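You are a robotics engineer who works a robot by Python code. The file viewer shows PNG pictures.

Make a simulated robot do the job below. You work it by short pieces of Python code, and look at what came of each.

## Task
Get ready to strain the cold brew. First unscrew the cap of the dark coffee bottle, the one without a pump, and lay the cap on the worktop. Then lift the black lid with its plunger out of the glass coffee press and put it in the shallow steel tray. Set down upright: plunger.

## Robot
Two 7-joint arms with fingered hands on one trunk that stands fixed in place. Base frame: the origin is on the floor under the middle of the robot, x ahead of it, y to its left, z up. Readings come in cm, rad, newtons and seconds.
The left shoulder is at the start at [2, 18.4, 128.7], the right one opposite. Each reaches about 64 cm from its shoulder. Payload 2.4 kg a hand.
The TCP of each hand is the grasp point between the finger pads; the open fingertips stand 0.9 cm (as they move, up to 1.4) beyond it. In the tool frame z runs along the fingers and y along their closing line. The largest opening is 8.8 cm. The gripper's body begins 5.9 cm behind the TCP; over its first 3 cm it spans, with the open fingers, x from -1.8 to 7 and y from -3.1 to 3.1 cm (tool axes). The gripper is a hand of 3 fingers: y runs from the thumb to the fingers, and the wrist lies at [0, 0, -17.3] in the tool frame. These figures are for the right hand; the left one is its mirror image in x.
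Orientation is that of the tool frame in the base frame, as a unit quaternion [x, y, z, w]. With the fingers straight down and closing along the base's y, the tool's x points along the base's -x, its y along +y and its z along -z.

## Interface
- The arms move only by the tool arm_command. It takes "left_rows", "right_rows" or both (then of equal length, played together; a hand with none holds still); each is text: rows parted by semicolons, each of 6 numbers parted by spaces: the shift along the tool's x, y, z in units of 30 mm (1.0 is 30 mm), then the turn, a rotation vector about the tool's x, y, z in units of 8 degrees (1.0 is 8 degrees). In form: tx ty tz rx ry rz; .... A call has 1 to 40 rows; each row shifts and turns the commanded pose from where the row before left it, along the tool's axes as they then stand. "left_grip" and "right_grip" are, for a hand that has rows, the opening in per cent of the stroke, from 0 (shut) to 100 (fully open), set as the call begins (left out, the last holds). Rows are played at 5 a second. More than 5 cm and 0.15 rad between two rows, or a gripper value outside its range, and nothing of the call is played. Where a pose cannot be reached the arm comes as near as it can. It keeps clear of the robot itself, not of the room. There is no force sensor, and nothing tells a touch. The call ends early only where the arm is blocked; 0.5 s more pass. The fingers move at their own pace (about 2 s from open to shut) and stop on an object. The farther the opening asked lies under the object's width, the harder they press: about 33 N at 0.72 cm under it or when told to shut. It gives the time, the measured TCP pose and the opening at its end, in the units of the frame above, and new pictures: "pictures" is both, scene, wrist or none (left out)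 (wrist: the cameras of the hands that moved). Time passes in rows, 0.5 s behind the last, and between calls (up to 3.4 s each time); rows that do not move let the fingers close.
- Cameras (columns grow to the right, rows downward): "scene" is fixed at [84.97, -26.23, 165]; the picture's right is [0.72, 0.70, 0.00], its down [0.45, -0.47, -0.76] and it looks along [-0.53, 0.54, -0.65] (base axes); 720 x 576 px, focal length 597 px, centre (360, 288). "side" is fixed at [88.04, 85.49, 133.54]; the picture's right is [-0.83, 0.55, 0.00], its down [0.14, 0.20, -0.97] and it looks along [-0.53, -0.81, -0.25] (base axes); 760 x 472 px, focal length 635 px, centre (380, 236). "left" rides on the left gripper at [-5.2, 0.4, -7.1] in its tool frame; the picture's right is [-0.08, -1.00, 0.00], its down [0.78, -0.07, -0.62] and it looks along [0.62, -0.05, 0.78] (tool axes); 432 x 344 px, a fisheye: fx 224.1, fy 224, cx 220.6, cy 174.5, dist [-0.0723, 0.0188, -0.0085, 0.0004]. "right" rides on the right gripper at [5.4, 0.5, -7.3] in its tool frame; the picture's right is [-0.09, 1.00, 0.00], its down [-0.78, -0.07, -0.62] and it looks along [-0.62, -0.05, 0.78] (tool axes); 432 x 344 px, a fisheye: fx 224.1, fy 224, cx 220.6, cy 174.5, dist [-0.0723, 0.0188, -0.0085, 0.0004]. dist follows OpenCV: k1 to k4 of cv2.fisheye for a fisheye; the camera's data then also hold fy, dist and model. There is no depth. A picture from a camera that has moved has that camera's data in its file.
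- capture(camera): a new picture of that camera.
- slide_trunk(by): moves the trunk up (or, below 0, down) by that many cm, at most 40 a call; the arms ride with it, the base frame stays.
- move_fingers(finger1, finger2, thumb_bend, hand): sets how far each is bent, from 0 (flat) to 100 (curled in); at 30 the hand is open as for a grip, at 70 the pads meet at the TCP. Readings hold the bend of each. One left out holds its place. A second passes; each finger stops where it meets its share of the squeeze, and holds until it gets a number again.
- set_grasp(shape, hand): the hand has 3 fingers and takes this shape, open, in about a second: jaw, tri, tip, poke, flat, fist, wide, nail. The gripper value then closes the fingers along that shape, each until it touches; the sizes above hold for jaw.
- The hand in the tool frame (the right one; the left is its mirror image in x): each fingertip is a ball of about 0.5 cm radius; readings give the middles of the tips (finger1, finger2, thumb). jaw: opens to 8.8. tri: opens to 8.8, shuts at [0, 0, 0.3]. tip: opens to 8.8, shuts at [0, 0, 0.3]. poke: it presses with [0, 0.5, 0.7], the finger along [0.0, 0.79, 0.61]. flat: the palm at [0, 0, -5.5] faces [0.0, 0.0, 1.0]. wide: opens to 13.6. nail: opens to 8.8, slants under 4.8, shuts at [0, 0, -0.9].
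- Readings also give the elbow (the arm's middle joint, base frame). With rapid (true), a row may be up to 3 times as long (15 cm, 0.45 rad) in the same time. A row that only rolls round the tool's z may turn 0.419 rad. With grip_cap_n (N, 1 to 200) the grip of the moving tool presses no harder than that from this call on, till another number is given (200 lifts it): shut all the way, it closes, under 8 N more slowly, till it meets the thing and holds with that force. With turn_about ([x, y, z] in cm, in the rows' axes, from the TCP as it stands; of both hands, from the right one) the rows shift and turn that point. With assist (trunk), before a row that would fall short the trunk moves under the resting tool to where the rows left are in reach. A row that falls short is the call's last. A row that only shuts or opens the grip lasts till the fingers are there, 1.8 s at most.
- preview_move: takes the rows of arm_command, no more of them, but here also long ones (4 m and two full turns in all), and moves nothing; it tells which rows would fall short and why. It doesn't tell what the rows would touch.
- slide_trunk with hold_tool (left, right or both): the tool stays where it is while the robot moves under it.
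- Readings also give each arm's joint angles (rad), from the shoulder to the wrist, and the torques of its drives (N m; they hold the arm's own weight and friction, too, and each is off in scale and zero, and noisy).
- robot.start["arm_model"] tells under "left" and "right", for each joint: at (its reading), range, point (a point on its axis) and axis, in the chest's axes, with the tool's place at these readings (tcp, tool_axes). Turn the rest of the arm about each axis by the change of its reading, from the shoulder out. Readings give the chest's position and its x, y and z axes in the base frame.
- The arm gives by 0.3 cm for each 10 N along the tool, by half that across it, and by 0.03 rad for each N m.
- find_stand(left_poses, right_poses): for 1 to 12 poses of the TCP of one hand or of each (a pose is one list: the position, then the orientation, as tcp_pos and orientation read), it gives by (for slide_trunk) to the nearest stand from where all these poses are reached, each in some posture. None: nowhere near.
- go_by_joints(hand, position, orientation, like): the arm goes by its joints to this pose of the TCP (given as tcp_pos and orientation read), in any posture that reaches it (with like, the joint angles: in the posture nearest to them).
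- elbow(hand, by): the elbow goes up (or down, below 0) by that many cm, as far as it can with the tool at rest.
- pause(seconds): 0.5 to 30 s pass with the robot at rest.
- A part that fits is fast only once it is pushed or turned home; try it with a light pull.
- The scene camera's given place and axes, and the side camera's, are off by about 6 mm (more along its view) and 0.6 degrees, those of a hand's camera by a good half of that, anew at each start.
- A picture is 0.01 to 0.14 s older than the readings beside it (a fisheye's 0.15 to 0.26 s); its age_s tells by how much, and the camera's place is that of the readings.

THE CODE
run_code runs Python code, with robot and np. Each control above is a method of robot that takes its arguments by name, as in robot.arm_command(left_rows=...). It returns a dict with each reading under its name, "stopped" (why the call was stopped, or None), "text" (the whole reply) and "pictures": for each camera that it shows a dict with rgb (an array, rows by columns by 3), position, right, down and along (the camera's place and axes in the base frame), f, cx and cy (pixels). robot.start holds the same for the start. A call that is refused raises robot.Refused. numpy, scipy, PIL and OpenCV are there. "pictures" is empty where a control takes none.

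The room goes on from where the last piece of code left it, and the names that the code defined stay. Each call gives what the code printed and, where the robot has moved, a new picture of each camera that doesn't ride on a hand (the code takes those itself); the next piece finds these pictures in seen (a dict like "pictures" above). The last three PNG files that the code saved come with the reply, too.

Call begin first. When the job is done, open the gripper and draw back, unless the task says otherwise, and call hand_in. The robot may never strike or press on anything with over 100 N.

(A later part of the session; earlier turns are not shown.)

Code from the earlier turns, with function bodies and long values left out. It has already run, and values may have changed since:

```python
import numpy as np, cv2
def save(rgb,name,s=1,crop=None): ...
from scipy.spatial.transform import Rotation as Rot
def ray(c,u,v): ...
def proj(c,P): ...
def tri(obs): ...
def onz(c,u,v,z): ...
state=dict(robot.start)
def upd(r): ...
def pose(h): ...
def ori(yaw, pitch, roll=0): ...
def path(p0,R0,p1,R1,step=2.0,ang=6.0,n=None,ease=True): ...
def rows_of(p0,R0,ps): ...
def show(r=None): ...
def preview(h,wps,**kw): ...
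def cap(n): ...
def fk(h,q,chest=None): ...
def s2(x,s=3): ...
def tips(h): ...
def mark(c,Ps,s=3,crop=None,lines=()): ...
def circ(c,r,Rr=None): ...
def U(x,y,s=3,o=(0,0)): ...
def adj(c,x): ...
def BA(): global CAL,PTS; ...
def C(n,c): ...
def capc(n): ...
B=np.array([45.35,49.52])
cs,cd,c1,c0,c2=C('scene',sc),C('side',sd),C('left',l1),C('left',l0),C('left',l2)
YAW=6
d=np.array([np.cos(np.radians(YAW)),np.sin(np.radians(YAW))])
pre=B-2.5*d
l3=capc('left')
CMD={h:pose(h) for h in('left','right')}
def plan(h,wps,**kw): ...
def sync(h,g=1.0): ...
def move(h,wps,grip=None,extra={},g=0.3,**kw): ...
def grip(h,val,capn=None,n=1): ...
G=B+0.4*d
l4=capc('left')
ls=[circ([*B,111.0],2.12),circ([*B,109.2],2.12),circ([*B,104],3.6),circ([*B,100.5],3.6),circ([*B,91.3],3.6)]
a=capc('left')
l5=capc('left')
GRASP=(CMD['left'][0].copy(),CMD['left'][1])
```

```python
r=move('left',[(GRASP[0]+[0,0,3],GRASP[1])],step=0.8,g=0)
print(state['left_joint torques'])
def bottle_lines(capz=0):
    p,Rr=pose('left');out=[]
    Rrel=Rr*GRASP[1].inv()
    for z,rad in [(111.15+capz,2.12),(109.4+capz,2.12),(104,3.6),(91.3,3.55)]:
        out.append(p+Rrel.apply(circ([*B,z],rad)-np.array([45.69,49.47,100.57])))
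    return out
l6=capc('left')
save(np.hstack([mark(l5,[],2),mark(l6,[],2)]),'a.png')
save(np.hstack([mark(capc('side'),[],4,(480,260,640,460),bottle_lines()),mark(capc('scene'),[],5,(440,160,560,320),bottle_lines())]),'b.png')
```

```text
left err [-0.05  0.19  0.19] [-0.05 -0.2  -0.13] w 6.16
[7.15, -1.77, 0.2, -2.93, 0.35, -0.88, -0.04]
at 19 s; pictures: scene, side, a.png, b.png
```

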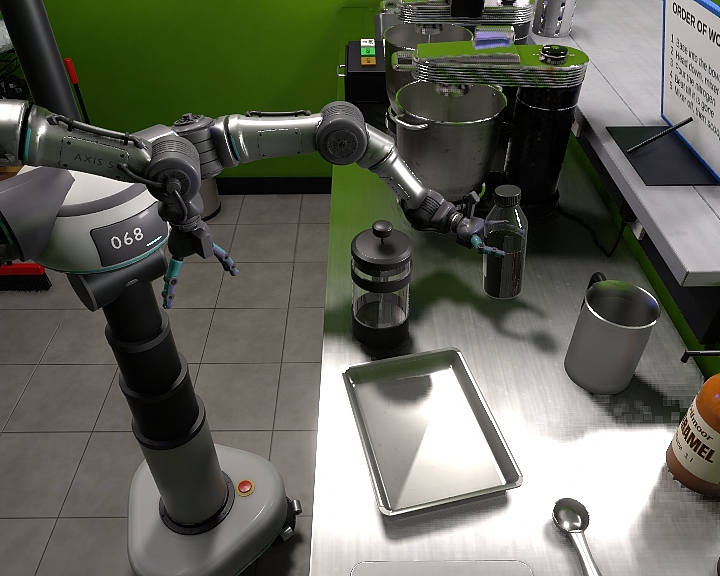

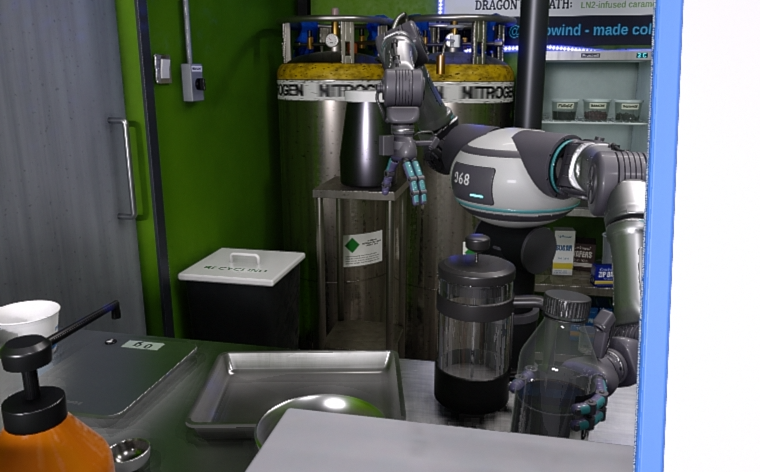

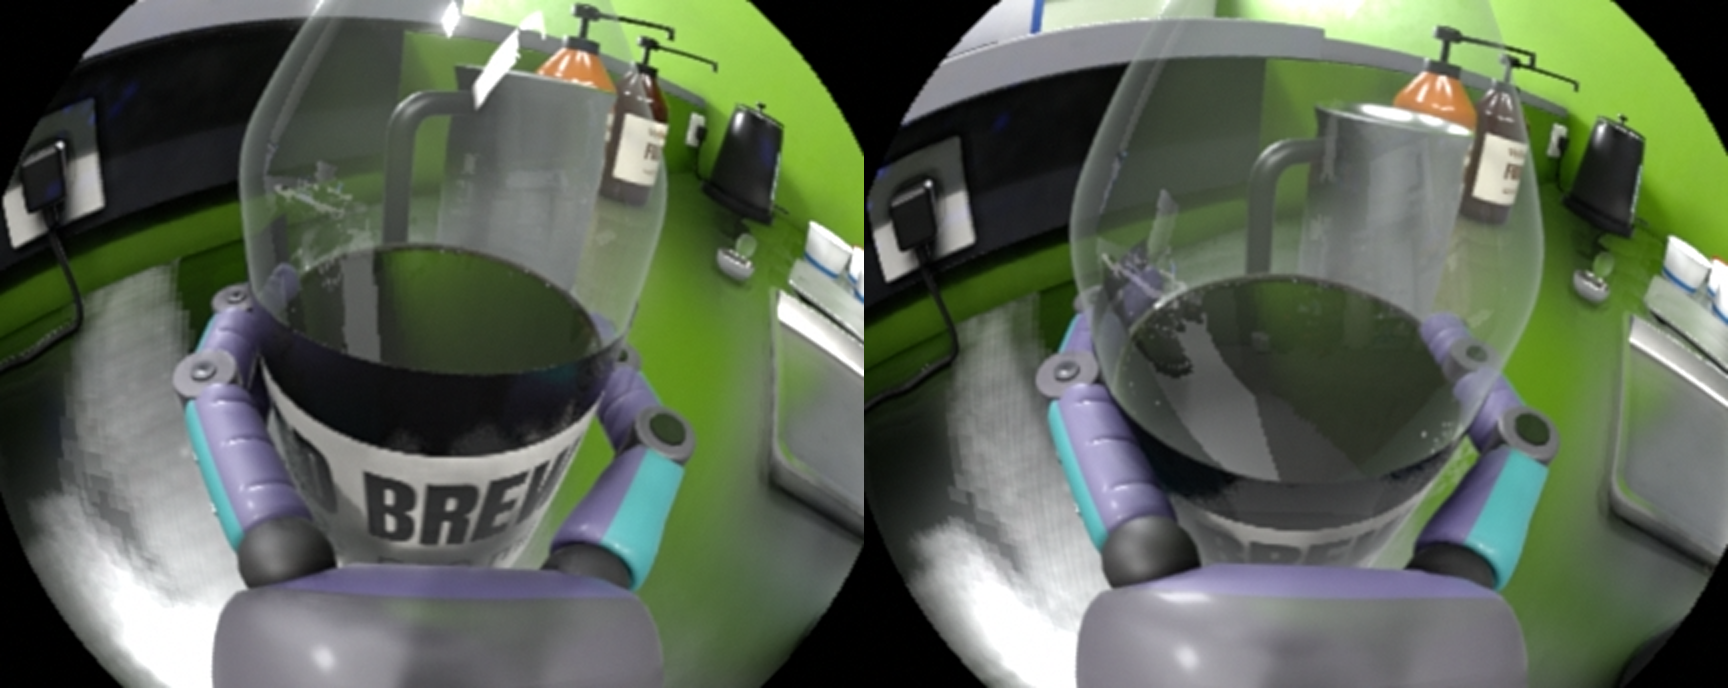

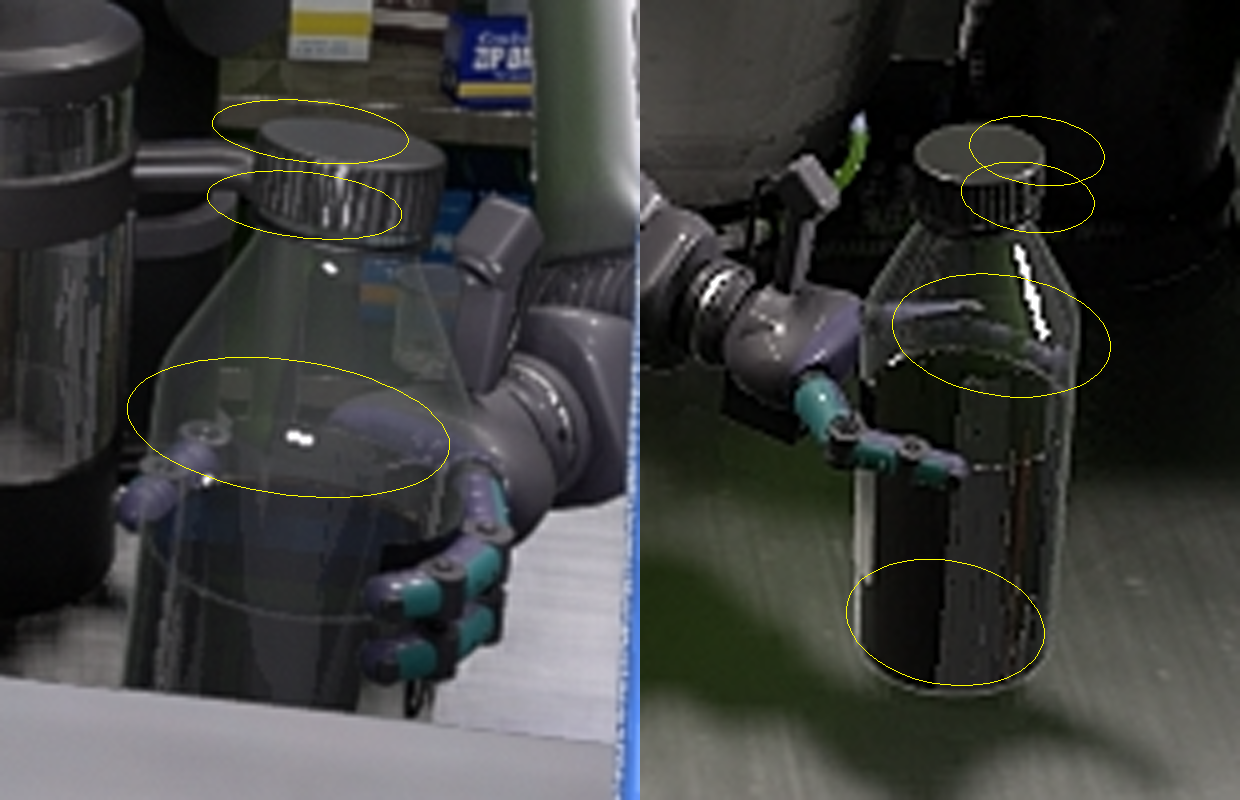

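```python
print(tri([(cd,*U(349,143,4,(480,260))),(cs,*U(979-640,155,5,(440,160)))]),pose('left')[0],state['left_fingertips'],state['left_bend'])
r=upd(robot.pause(seconds=1.5))
print(pose('left')[0],state['left_fingertips'],state['left_bend'],state['left_gripper_width'])
def blines(top,ax):
    ax=np.array(ax,float);ax/=np.linalg.norm(ax);top=np.array(top,float)
    Rr=Rot.align_vectors([ax],[[0,0,1]])[0]
    return [circ(top-ax*h,rad,Rr) for h,rad in [(0,2.12),(1.75,2.12),(7.15,3.6),(19.85,3.5)]]
top=tri([(cd,*U(349,143,4,(480,260))),(cs,*U(979-640,155,5,(440,160)))])[0]
ax=Rot.from_euler('z',YAW,degrees=True).apply([-np.sin(np.radians(8)),0,np.cos(np.radians(8))])
l7=capc('left')
save(np.hstack([mark(l6,[],2),mark(l7,[],2,None,blines(top,ax))]),'a.png')
save(np.hstack([mark(capc('side'),[],4,(480,260,640,460),blines(top,ax)),mark(capc('scene'),[],5,(440,160,560,320),blines(top,ax))]),'b.png')
```

```text
(array([ 43.49,  49.44, 113.5 ]), [0.02, 0.02]) [ 45.67  49.73 103.71] [[-0.8, 3.63, 0.31], [0.82, 3.79, 0.43], [0.04, -3.21, 0.17]] [41.0, 41.0, 43.0]
[ 45.68  49.74 103.69] [[-0.8, 3.63, 0.31], [0.75, 3.68, 0.41], [0.0, -3.3, 0.14]] [41.0, 41.0, 42.0] 6.13
at 21 s; pictures: scene, side, a.png, b.png
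```

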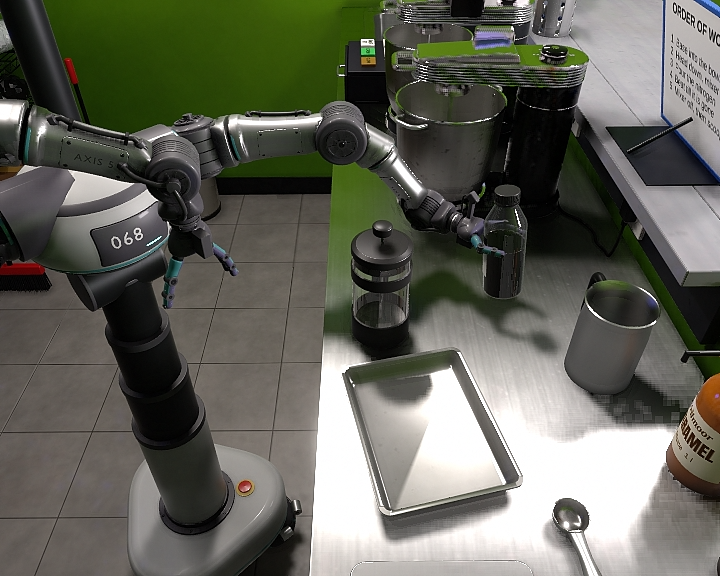

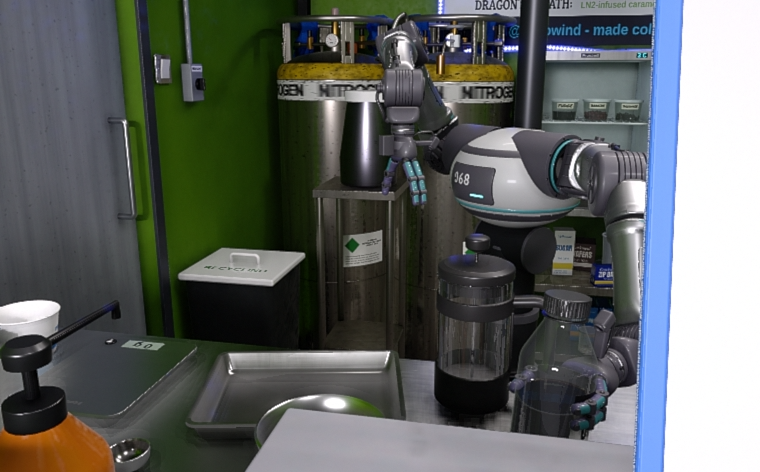

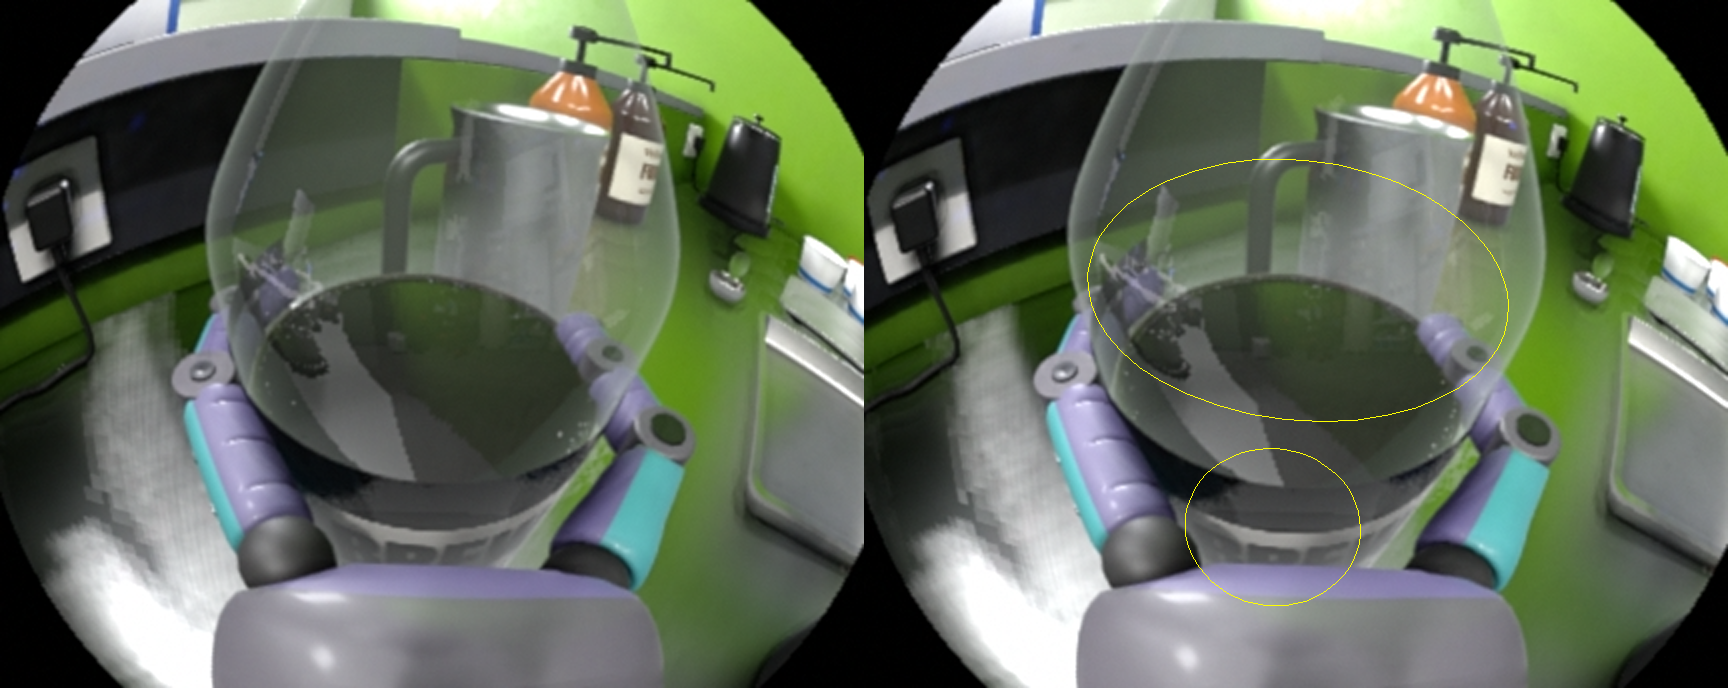

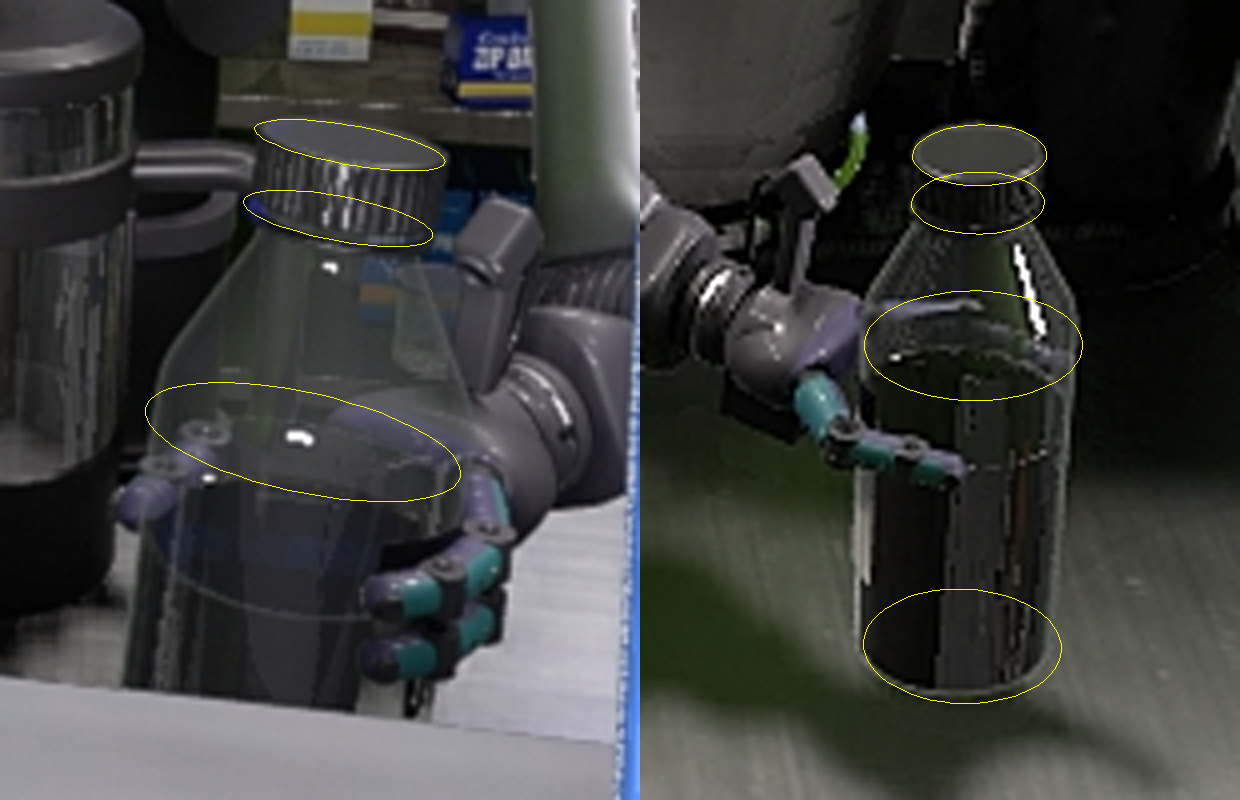

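```python
ax=Rot.from_euler('z',YAW,degrees=True).apply([-np.sin(np.radians(6.5)),0,np.cos(np.radians(6.5))])
bot=top-ax*19.85;print(bot)
Rc=Rot.align_vectors([[0,0,1]],[ax])[0]
p,Rr=CMD['left']
p1=np.array([*B,92.6])+Rc.apply(p-bot);R1=Rc*Rr
r=move('left',[(p1,R1)],step=0.7,ang=2,g=0);print(p1,state['left_joint torques'])
top1=np.array([*B,92.6+19.85])
save(np.hstack([mark(capc('side'),[],4,(480,260,640,460),blines(top1,[0,0,1])),mark(capc('scene'),[],5,(440,160,560,320),blines(top1,[0,0,1]))]),'b.png')
```

```text
[45.72477403 49.67488422 93.77759866]
left err [0.16 0.09 0.21] [-0.05  0.2  -0.11] w 6.13
[ 46.44706585  49.49772238 102.28541313] [7.63, -2.16, -0.15, -2.88, 0.4, -0.79, -0.04]
at 23 s; pictures: scene, side, b.png
```

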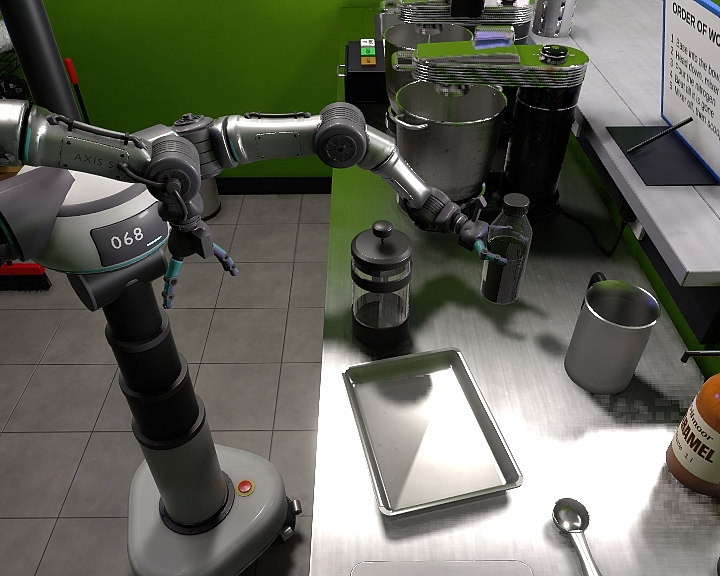

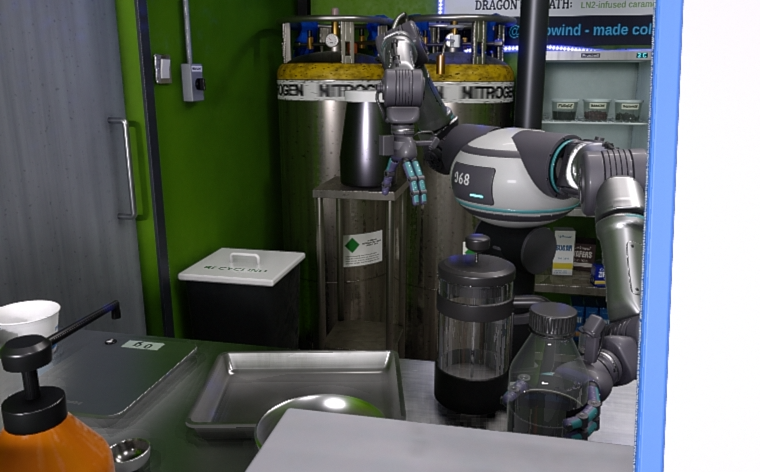

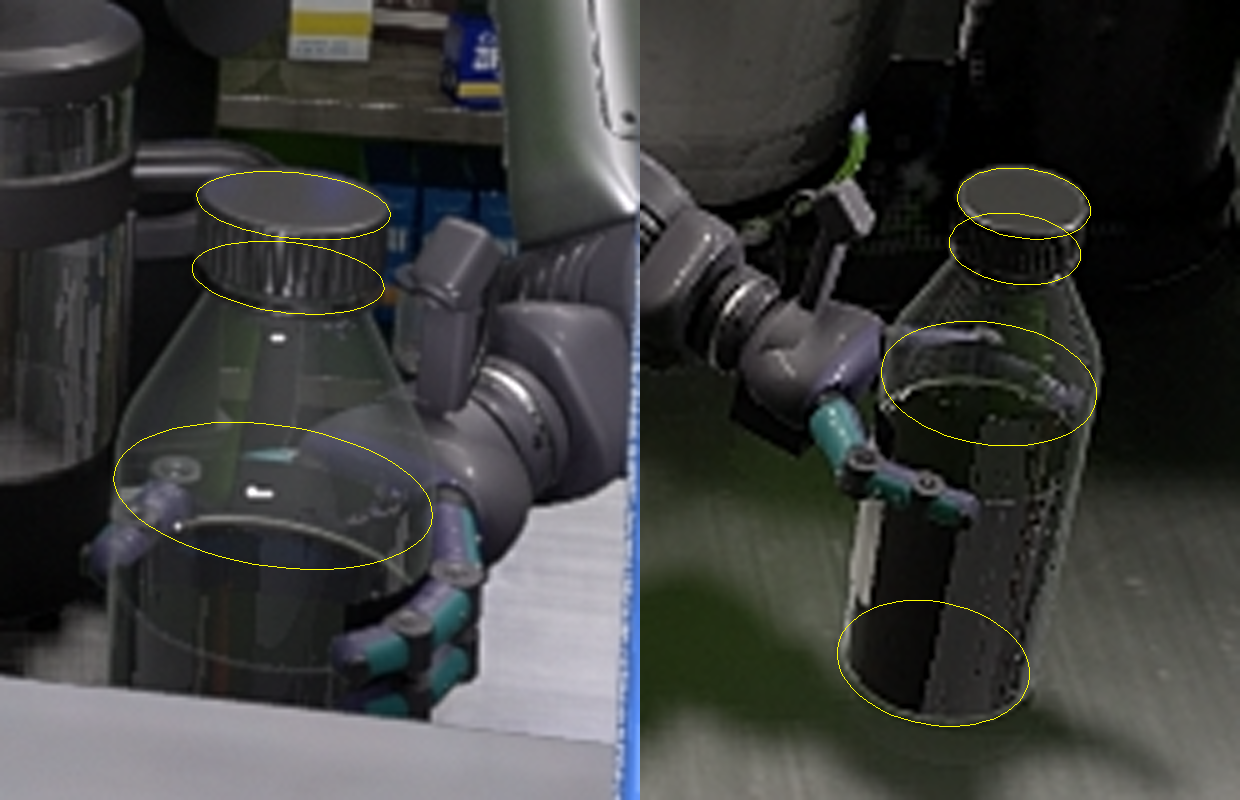

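```python
for dz in (0.9,1.2,1.45):
    r=move('left',[(p1-[0,0,dz],R1)],step=0.4,g=0);print(state['left_joint torques'])
    if state['left_joint torques'][5]>-0.3: break
save(np.hstack([mark(capc('side'),[],4,(480,260,640,460),blines([*B,111.15],[0,0,1])),mark(capc('scene'),[],5,(440,160,560,320),blines([*B,111.15],[0,0,1]))]),'b.png')
```

```text
left err [-0.06  0.07  0.1 ] [-0.04  0.04 -0.11] w 6.13
[7.12, -1.37, 0.04, -2.88, 0.43, -0.81, -0.05]
left err [-0.13 -0.04  0.14] [-0.05  0.2  -0.11] w 6.13
[7.23, -1.19, -0.01, -2.76, 0.44, -0.82, -0.06]
left err [-0.03  0.06  0.15] [-0.04  0.04 -0.11] w 6.09
[5.98, -1.46, -0.23, -2.47, 0.16, -0.4, 0.02]
at 25 s; pictures: scene, side, b.png
```

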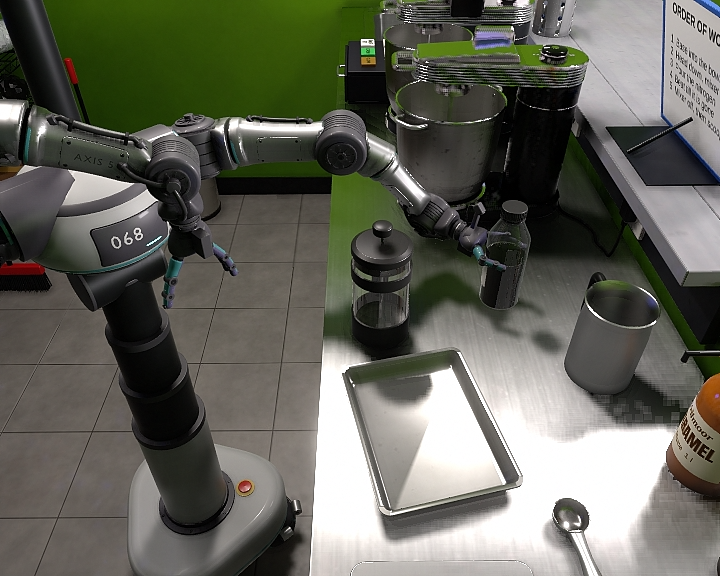

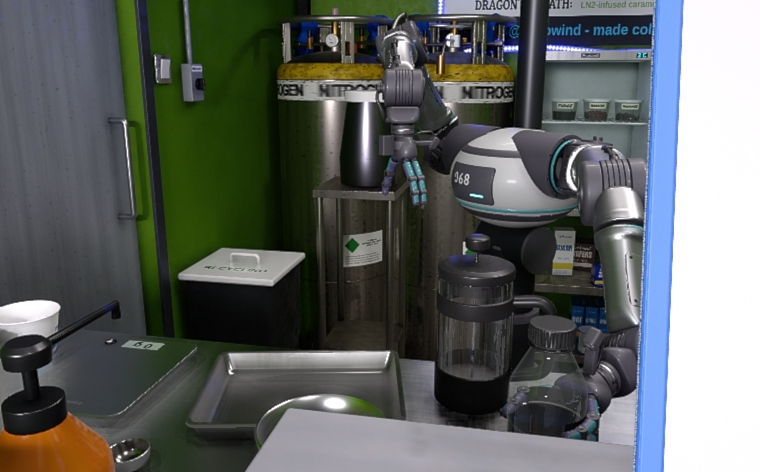

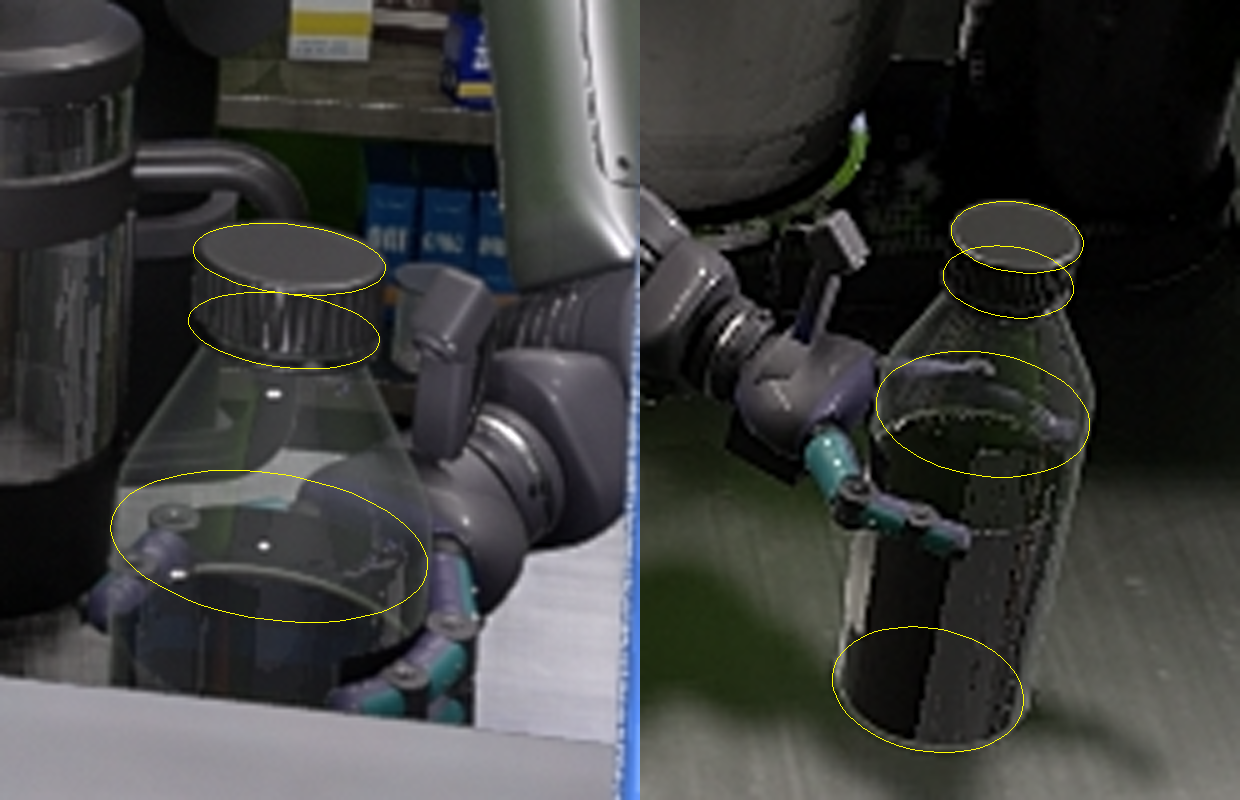

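```python
r=move('left',[(p1-[0,0,1.55],R1)],step=0.4,g=0);print(state['left_joint torques'])
grip('left',100,n=2)
G=B+1.7*d
r=move('left',[([*(B+1.1*d),100.6],ori(YAW,90))],step=0.5,ang=2,g=0.3)
a=capc('left')
r=move('left',[([*G,100.6],ori(YAW,90))],step=0.3,g=0.3);print(state['left_joint torques'])
b=capc('left')
bl=blines([*B,111.15],[0,0,1])
save(np.hstack([mark(a,[],2,None,bl),mark(b,[],2,None,bl)]),'a.png')
save(np.hstack([mark(capc('side'),[],4,(480,260,640,460),bl),mark(capc('scene'),[],5,(440,160,560,320),bl)]),'b.png')
```

```text
left err [-0.04  0.04  0.24] [-0.04  0.04 -0.11] w 6.09
[5.12, -1.82, -0.16, -1.54, 0.11, -0.37, -0.02]
left w 8.78 [30.0, 30.0, 24.0] [[-0.84, 4.85, 0.29], [0.79, 4.92, 0.44], [0.05, -4.98, 0.32]] [46.32, 49.49, 100.94] None
left err [0.03 0.04 0.22] [-0.17  0.23 -0.17] w 8.75
left err [ 0.01 -0.14  0.18] [-0.18  0.32 -0.32] w 8.74
[5.38, -1.16, -0.12, -2.12, 0.12, -0.16, 0.02]
at 29 s; pictures: scene, side, a.png, b.png
```

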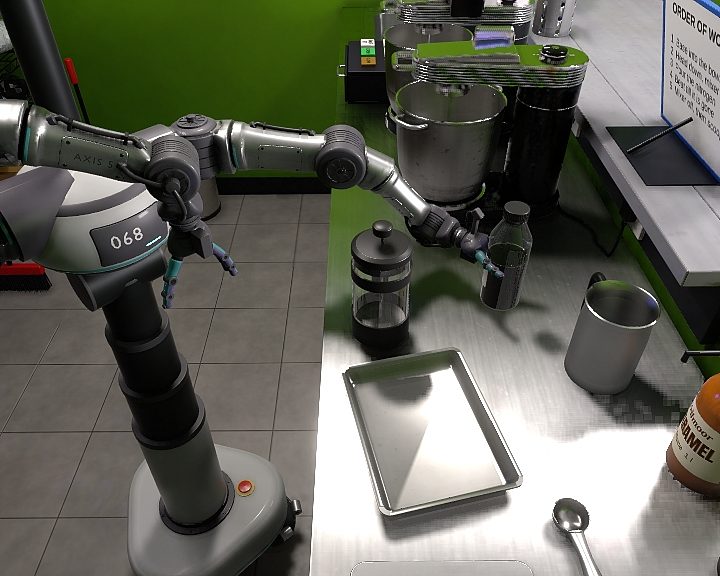

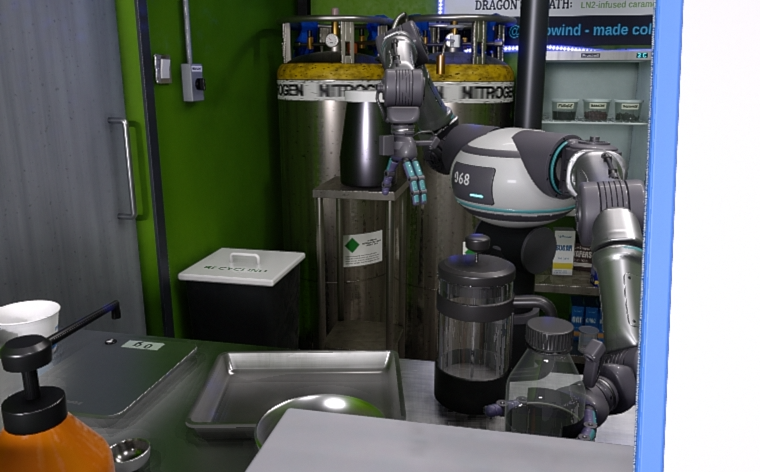

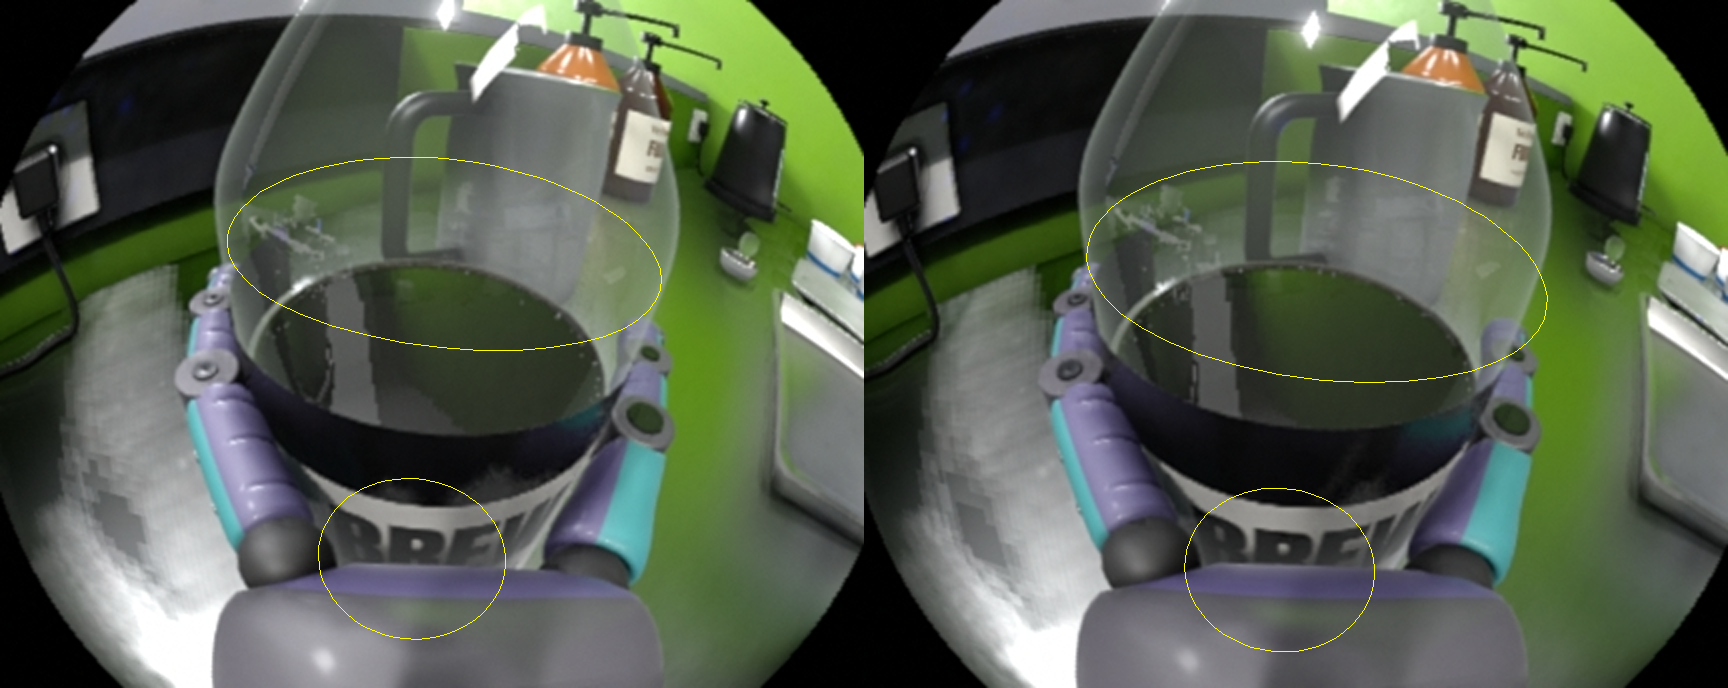

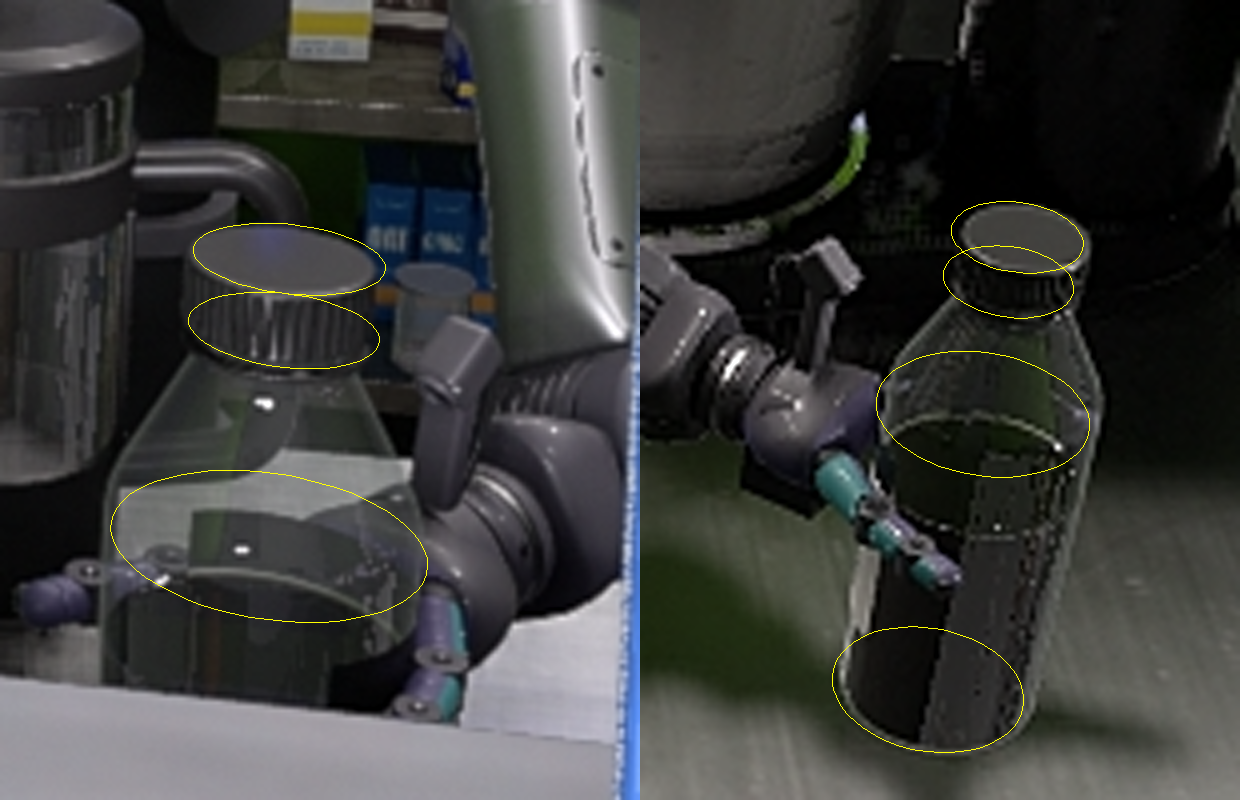

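```python
grip('left',0,n=4)
r=upd(robot.pause(seconds=0.5));print(state['left_gripper_width'],state['left_fingertips'],state['left_bend'],state['left_joint torques'])
GRASP=(CMD['left'][0].copy(),CMD['left'][1]);print(GRASP[0],pose('left')[0])
a=capc('left')
B2=B+0.4*d
bl=blines([*B2,111.15],[0,0,1])
im1=np.hstack([mark(capc('side'),[],4,(480,260,640,460),bl),mark(capc('scene'),[],5,(440,160,560,320),bl)])
r=move('left',[(GRASP[0]+[0,0,2.5],GRASP[1])],step=0.6,g=0)
r=upd(robot.pause(seconds=0.5))
print(state['left_joint torques'],state['left_fingertips'],state['left_bend'])
b=capc('left')
bl=blines([*B2,113.65],[0,0,1])
save(np.hstack([mark(a,[],2),mark(b,[],2)]),'a.png')
save(im1,'b.png')
save(np.hstack([mark(capc('side'),[],4,(480,260,640,460),bl),mark(capc('scene'),[],5,(440,160,560,320),bl)]),'c.png')
```

```text
left w 7.47 [39.0, 30.0, 38.0] [[-0.87, 3.92, 0.34], [0.81, 4.91, 0.33], [-0.05, -3.95, 0.28]] [47.07, 49.56, 100.79] None
7.38 [[-0.87, 3.92, 0.34], [0.81, 4.91, 0.33], [0.0, -3.68, 0.27]] [39.0, 30.0, 39.0] [5.75, -0.78, -0.2, -1.88, 0.05, -0.28, -0.01]
[ 47.04348106  49.65638887 100.654     ] [ 47.08  49.55 100.79]
left err [-0.03  0.22  0.06] [ 0.14 -0.17 -0.31] w 6.44
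[7.07, -1.57, 0.04, -3.11, 0.41, -0.79, -0.02] [[-0.76, 3.59, 0.32], [0.83, 3.87, 0.55], [0.04, -3.27, 0.29]] [42.0, 40.0, 42.0]
at 33 s; pictures: scene, side, a.png, b.png, c.png
```

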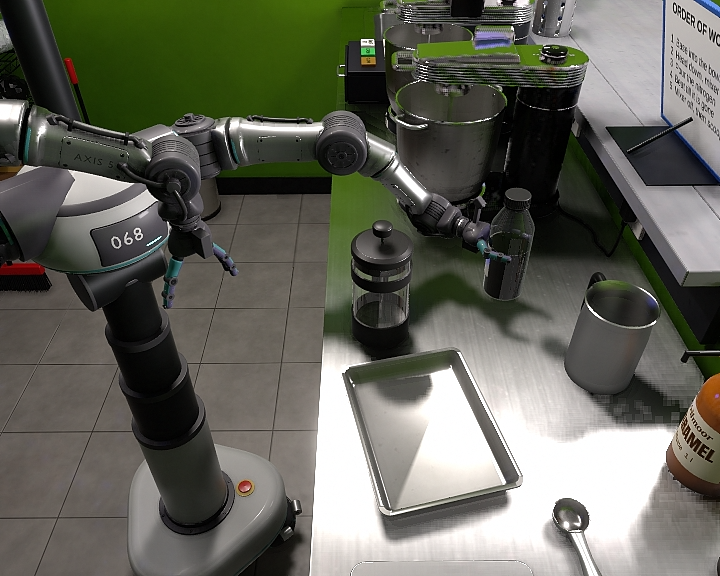

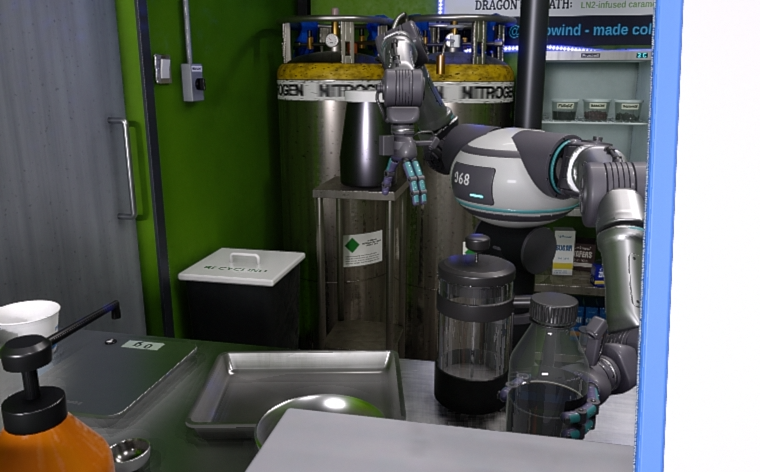

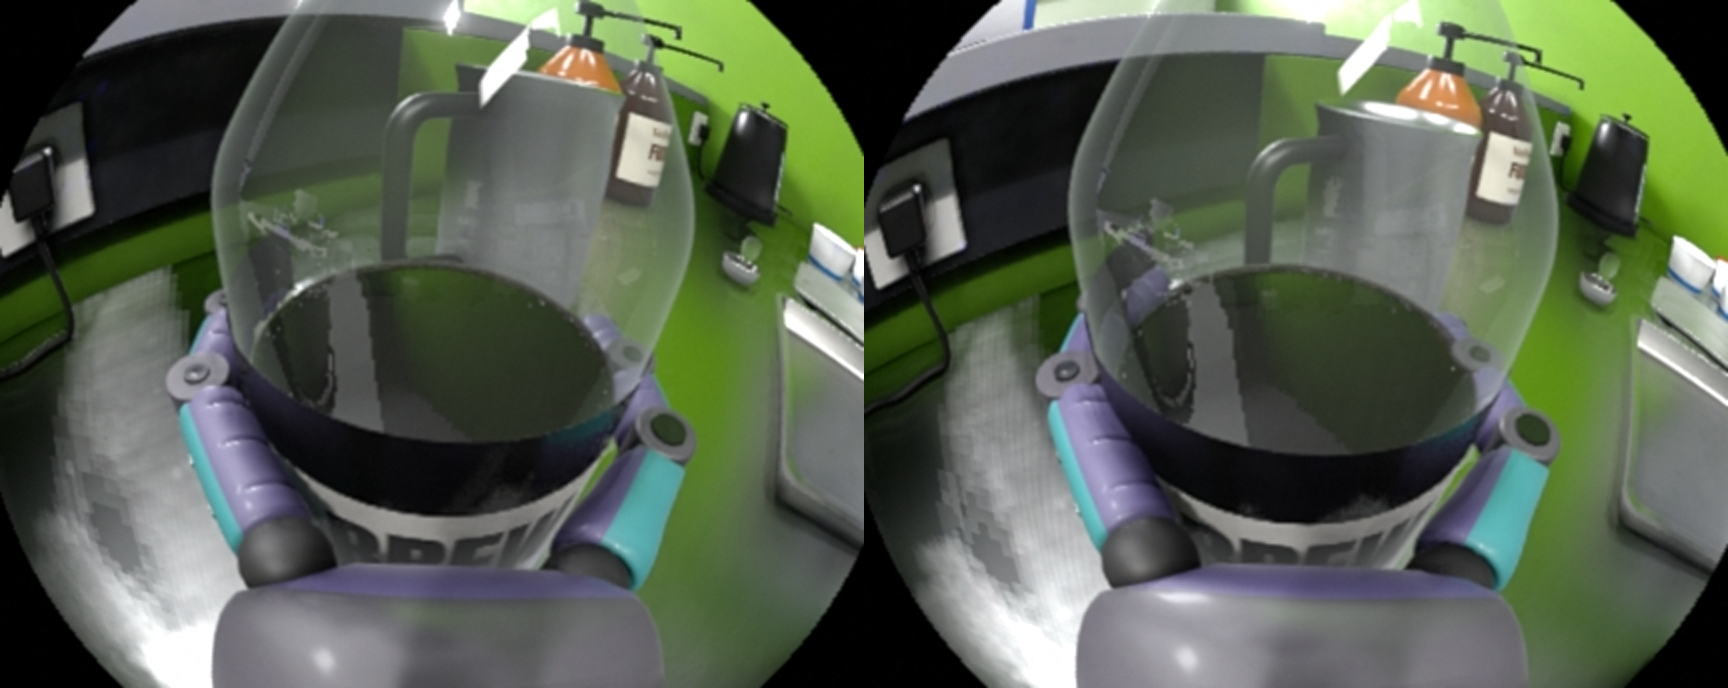

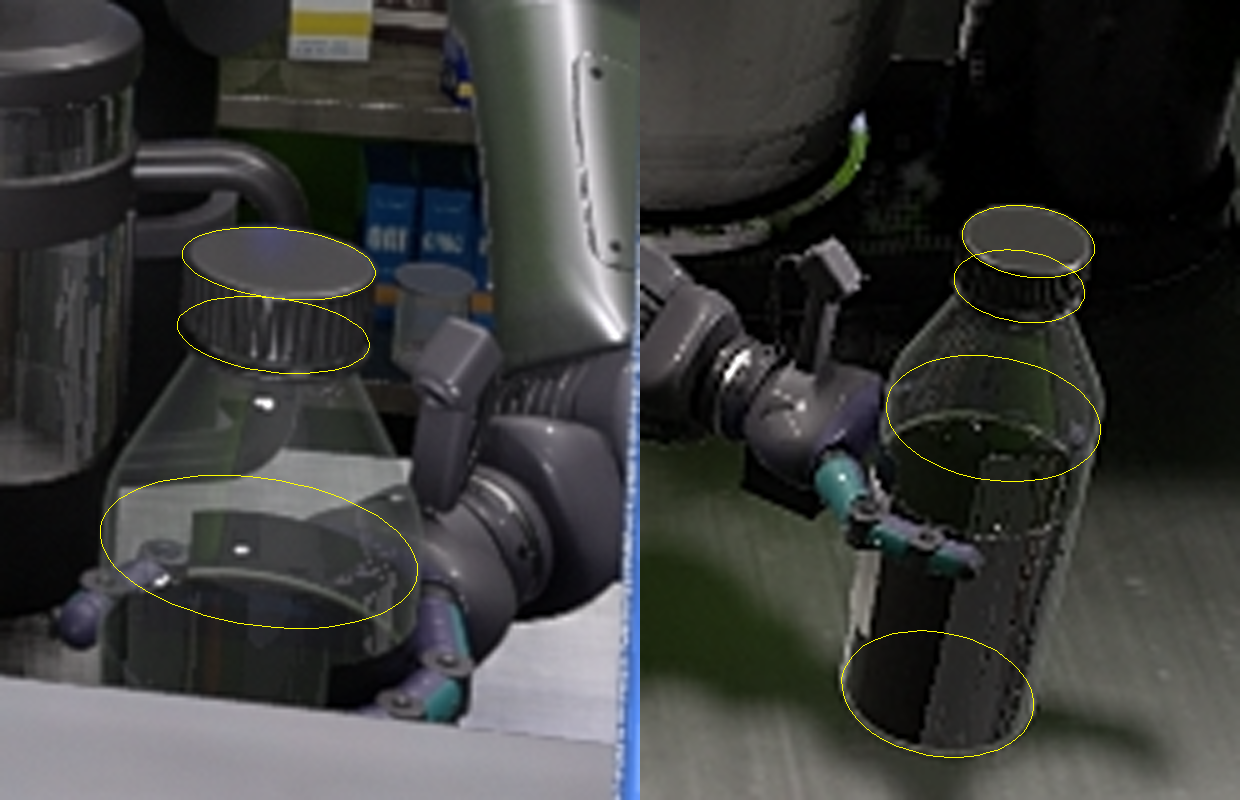

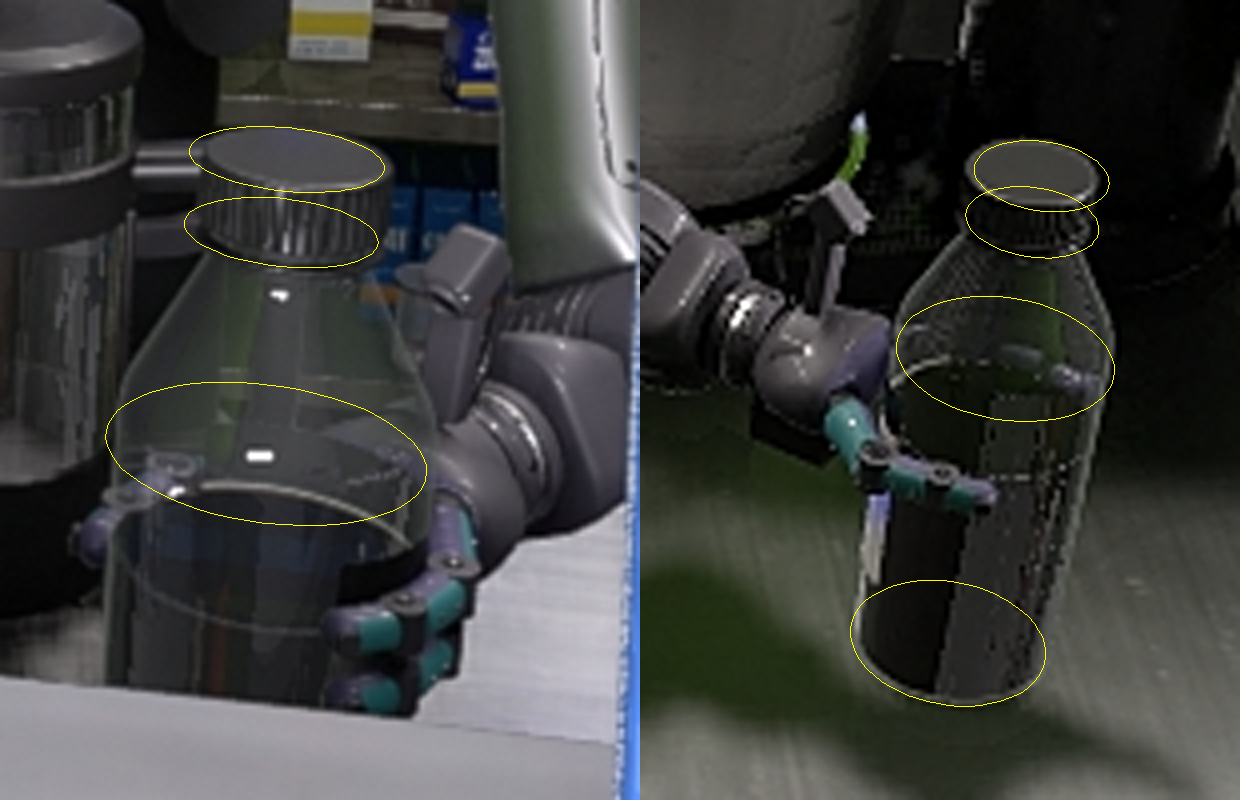

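```python
r=upd(robot.pause(seconds=1.5));print(state['left_fingertips'],state['left_bend'],state['left_gripper_width'])
r=move('left',[(GRASP[0]+[0,0,10],GRASP[1])],step=1.2,g=0)
z0=state['chest position'][2]
r=upd(robot.slide_trunk(by=17));show()
dz=state['chest position'][2]-z0;print(dz)
for h in CMD: CMD[h]=(CMD[h][0]+[0,0,17],CMD[h][1]); print(h,CMD[h][0]-pose(h)[0])
c=capc('left')
save(np.hstack([mark(b,[],2),mark(c,[],2)]),'a.png')
print(state['left_fingertips'],state['left_bend'],state['left_gripper_width'])
preview('right',[([32,-12,138],ori(0,0))])
```

```text
[[-0.76, 3.59, 0.32], [0.83, 3.87, 0.55], [0.04, -3.27, 0.29]] [43.0, 39.0, 42.0] 6.38
left err [-0.12 -0.04  0.01] [ 0.06 -0.18 -0.23] w 6.35
left [47.11, 49.76, 127.54] [-0.035, 0.706, 0.036, 0.707] w 6.33 el [17.65, 35.67, 141.4] q [2.129, 0.757, -0.361, 1.187, 2.234, -0.993, -1.014]
right [27.58, 0.82, 130.54] [-0.001, 1.0, 0.0, 0.0] w 8.81 el [15.57, -16.69, 154.6] q [2.615, 0.01, 0.901, 1.682, -0.452, -1.159, -0.553]
chest [0.09, 0.06, 134.51] t 39.6 stopped None
16.829999999999984
left [-0.06651894 -0.10361113  0.114     ]
right [-0.03  0.01  0.04]
[[-0.76, 3.59, 0.32], [0.76, 3.78, 0.5], [0.04, -3.27, 0.29]] [42.0, 40.0, 43.0] 6.33
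10 every row is in reach
right fingertips at the last pose, as now bent (base frame): [[31.2, -7.1, 137.6], [32.8, -7.1, 137.6], [32.0, -17.0, 137.7]]
at 40 s; pictures: scene, side, a.png
```

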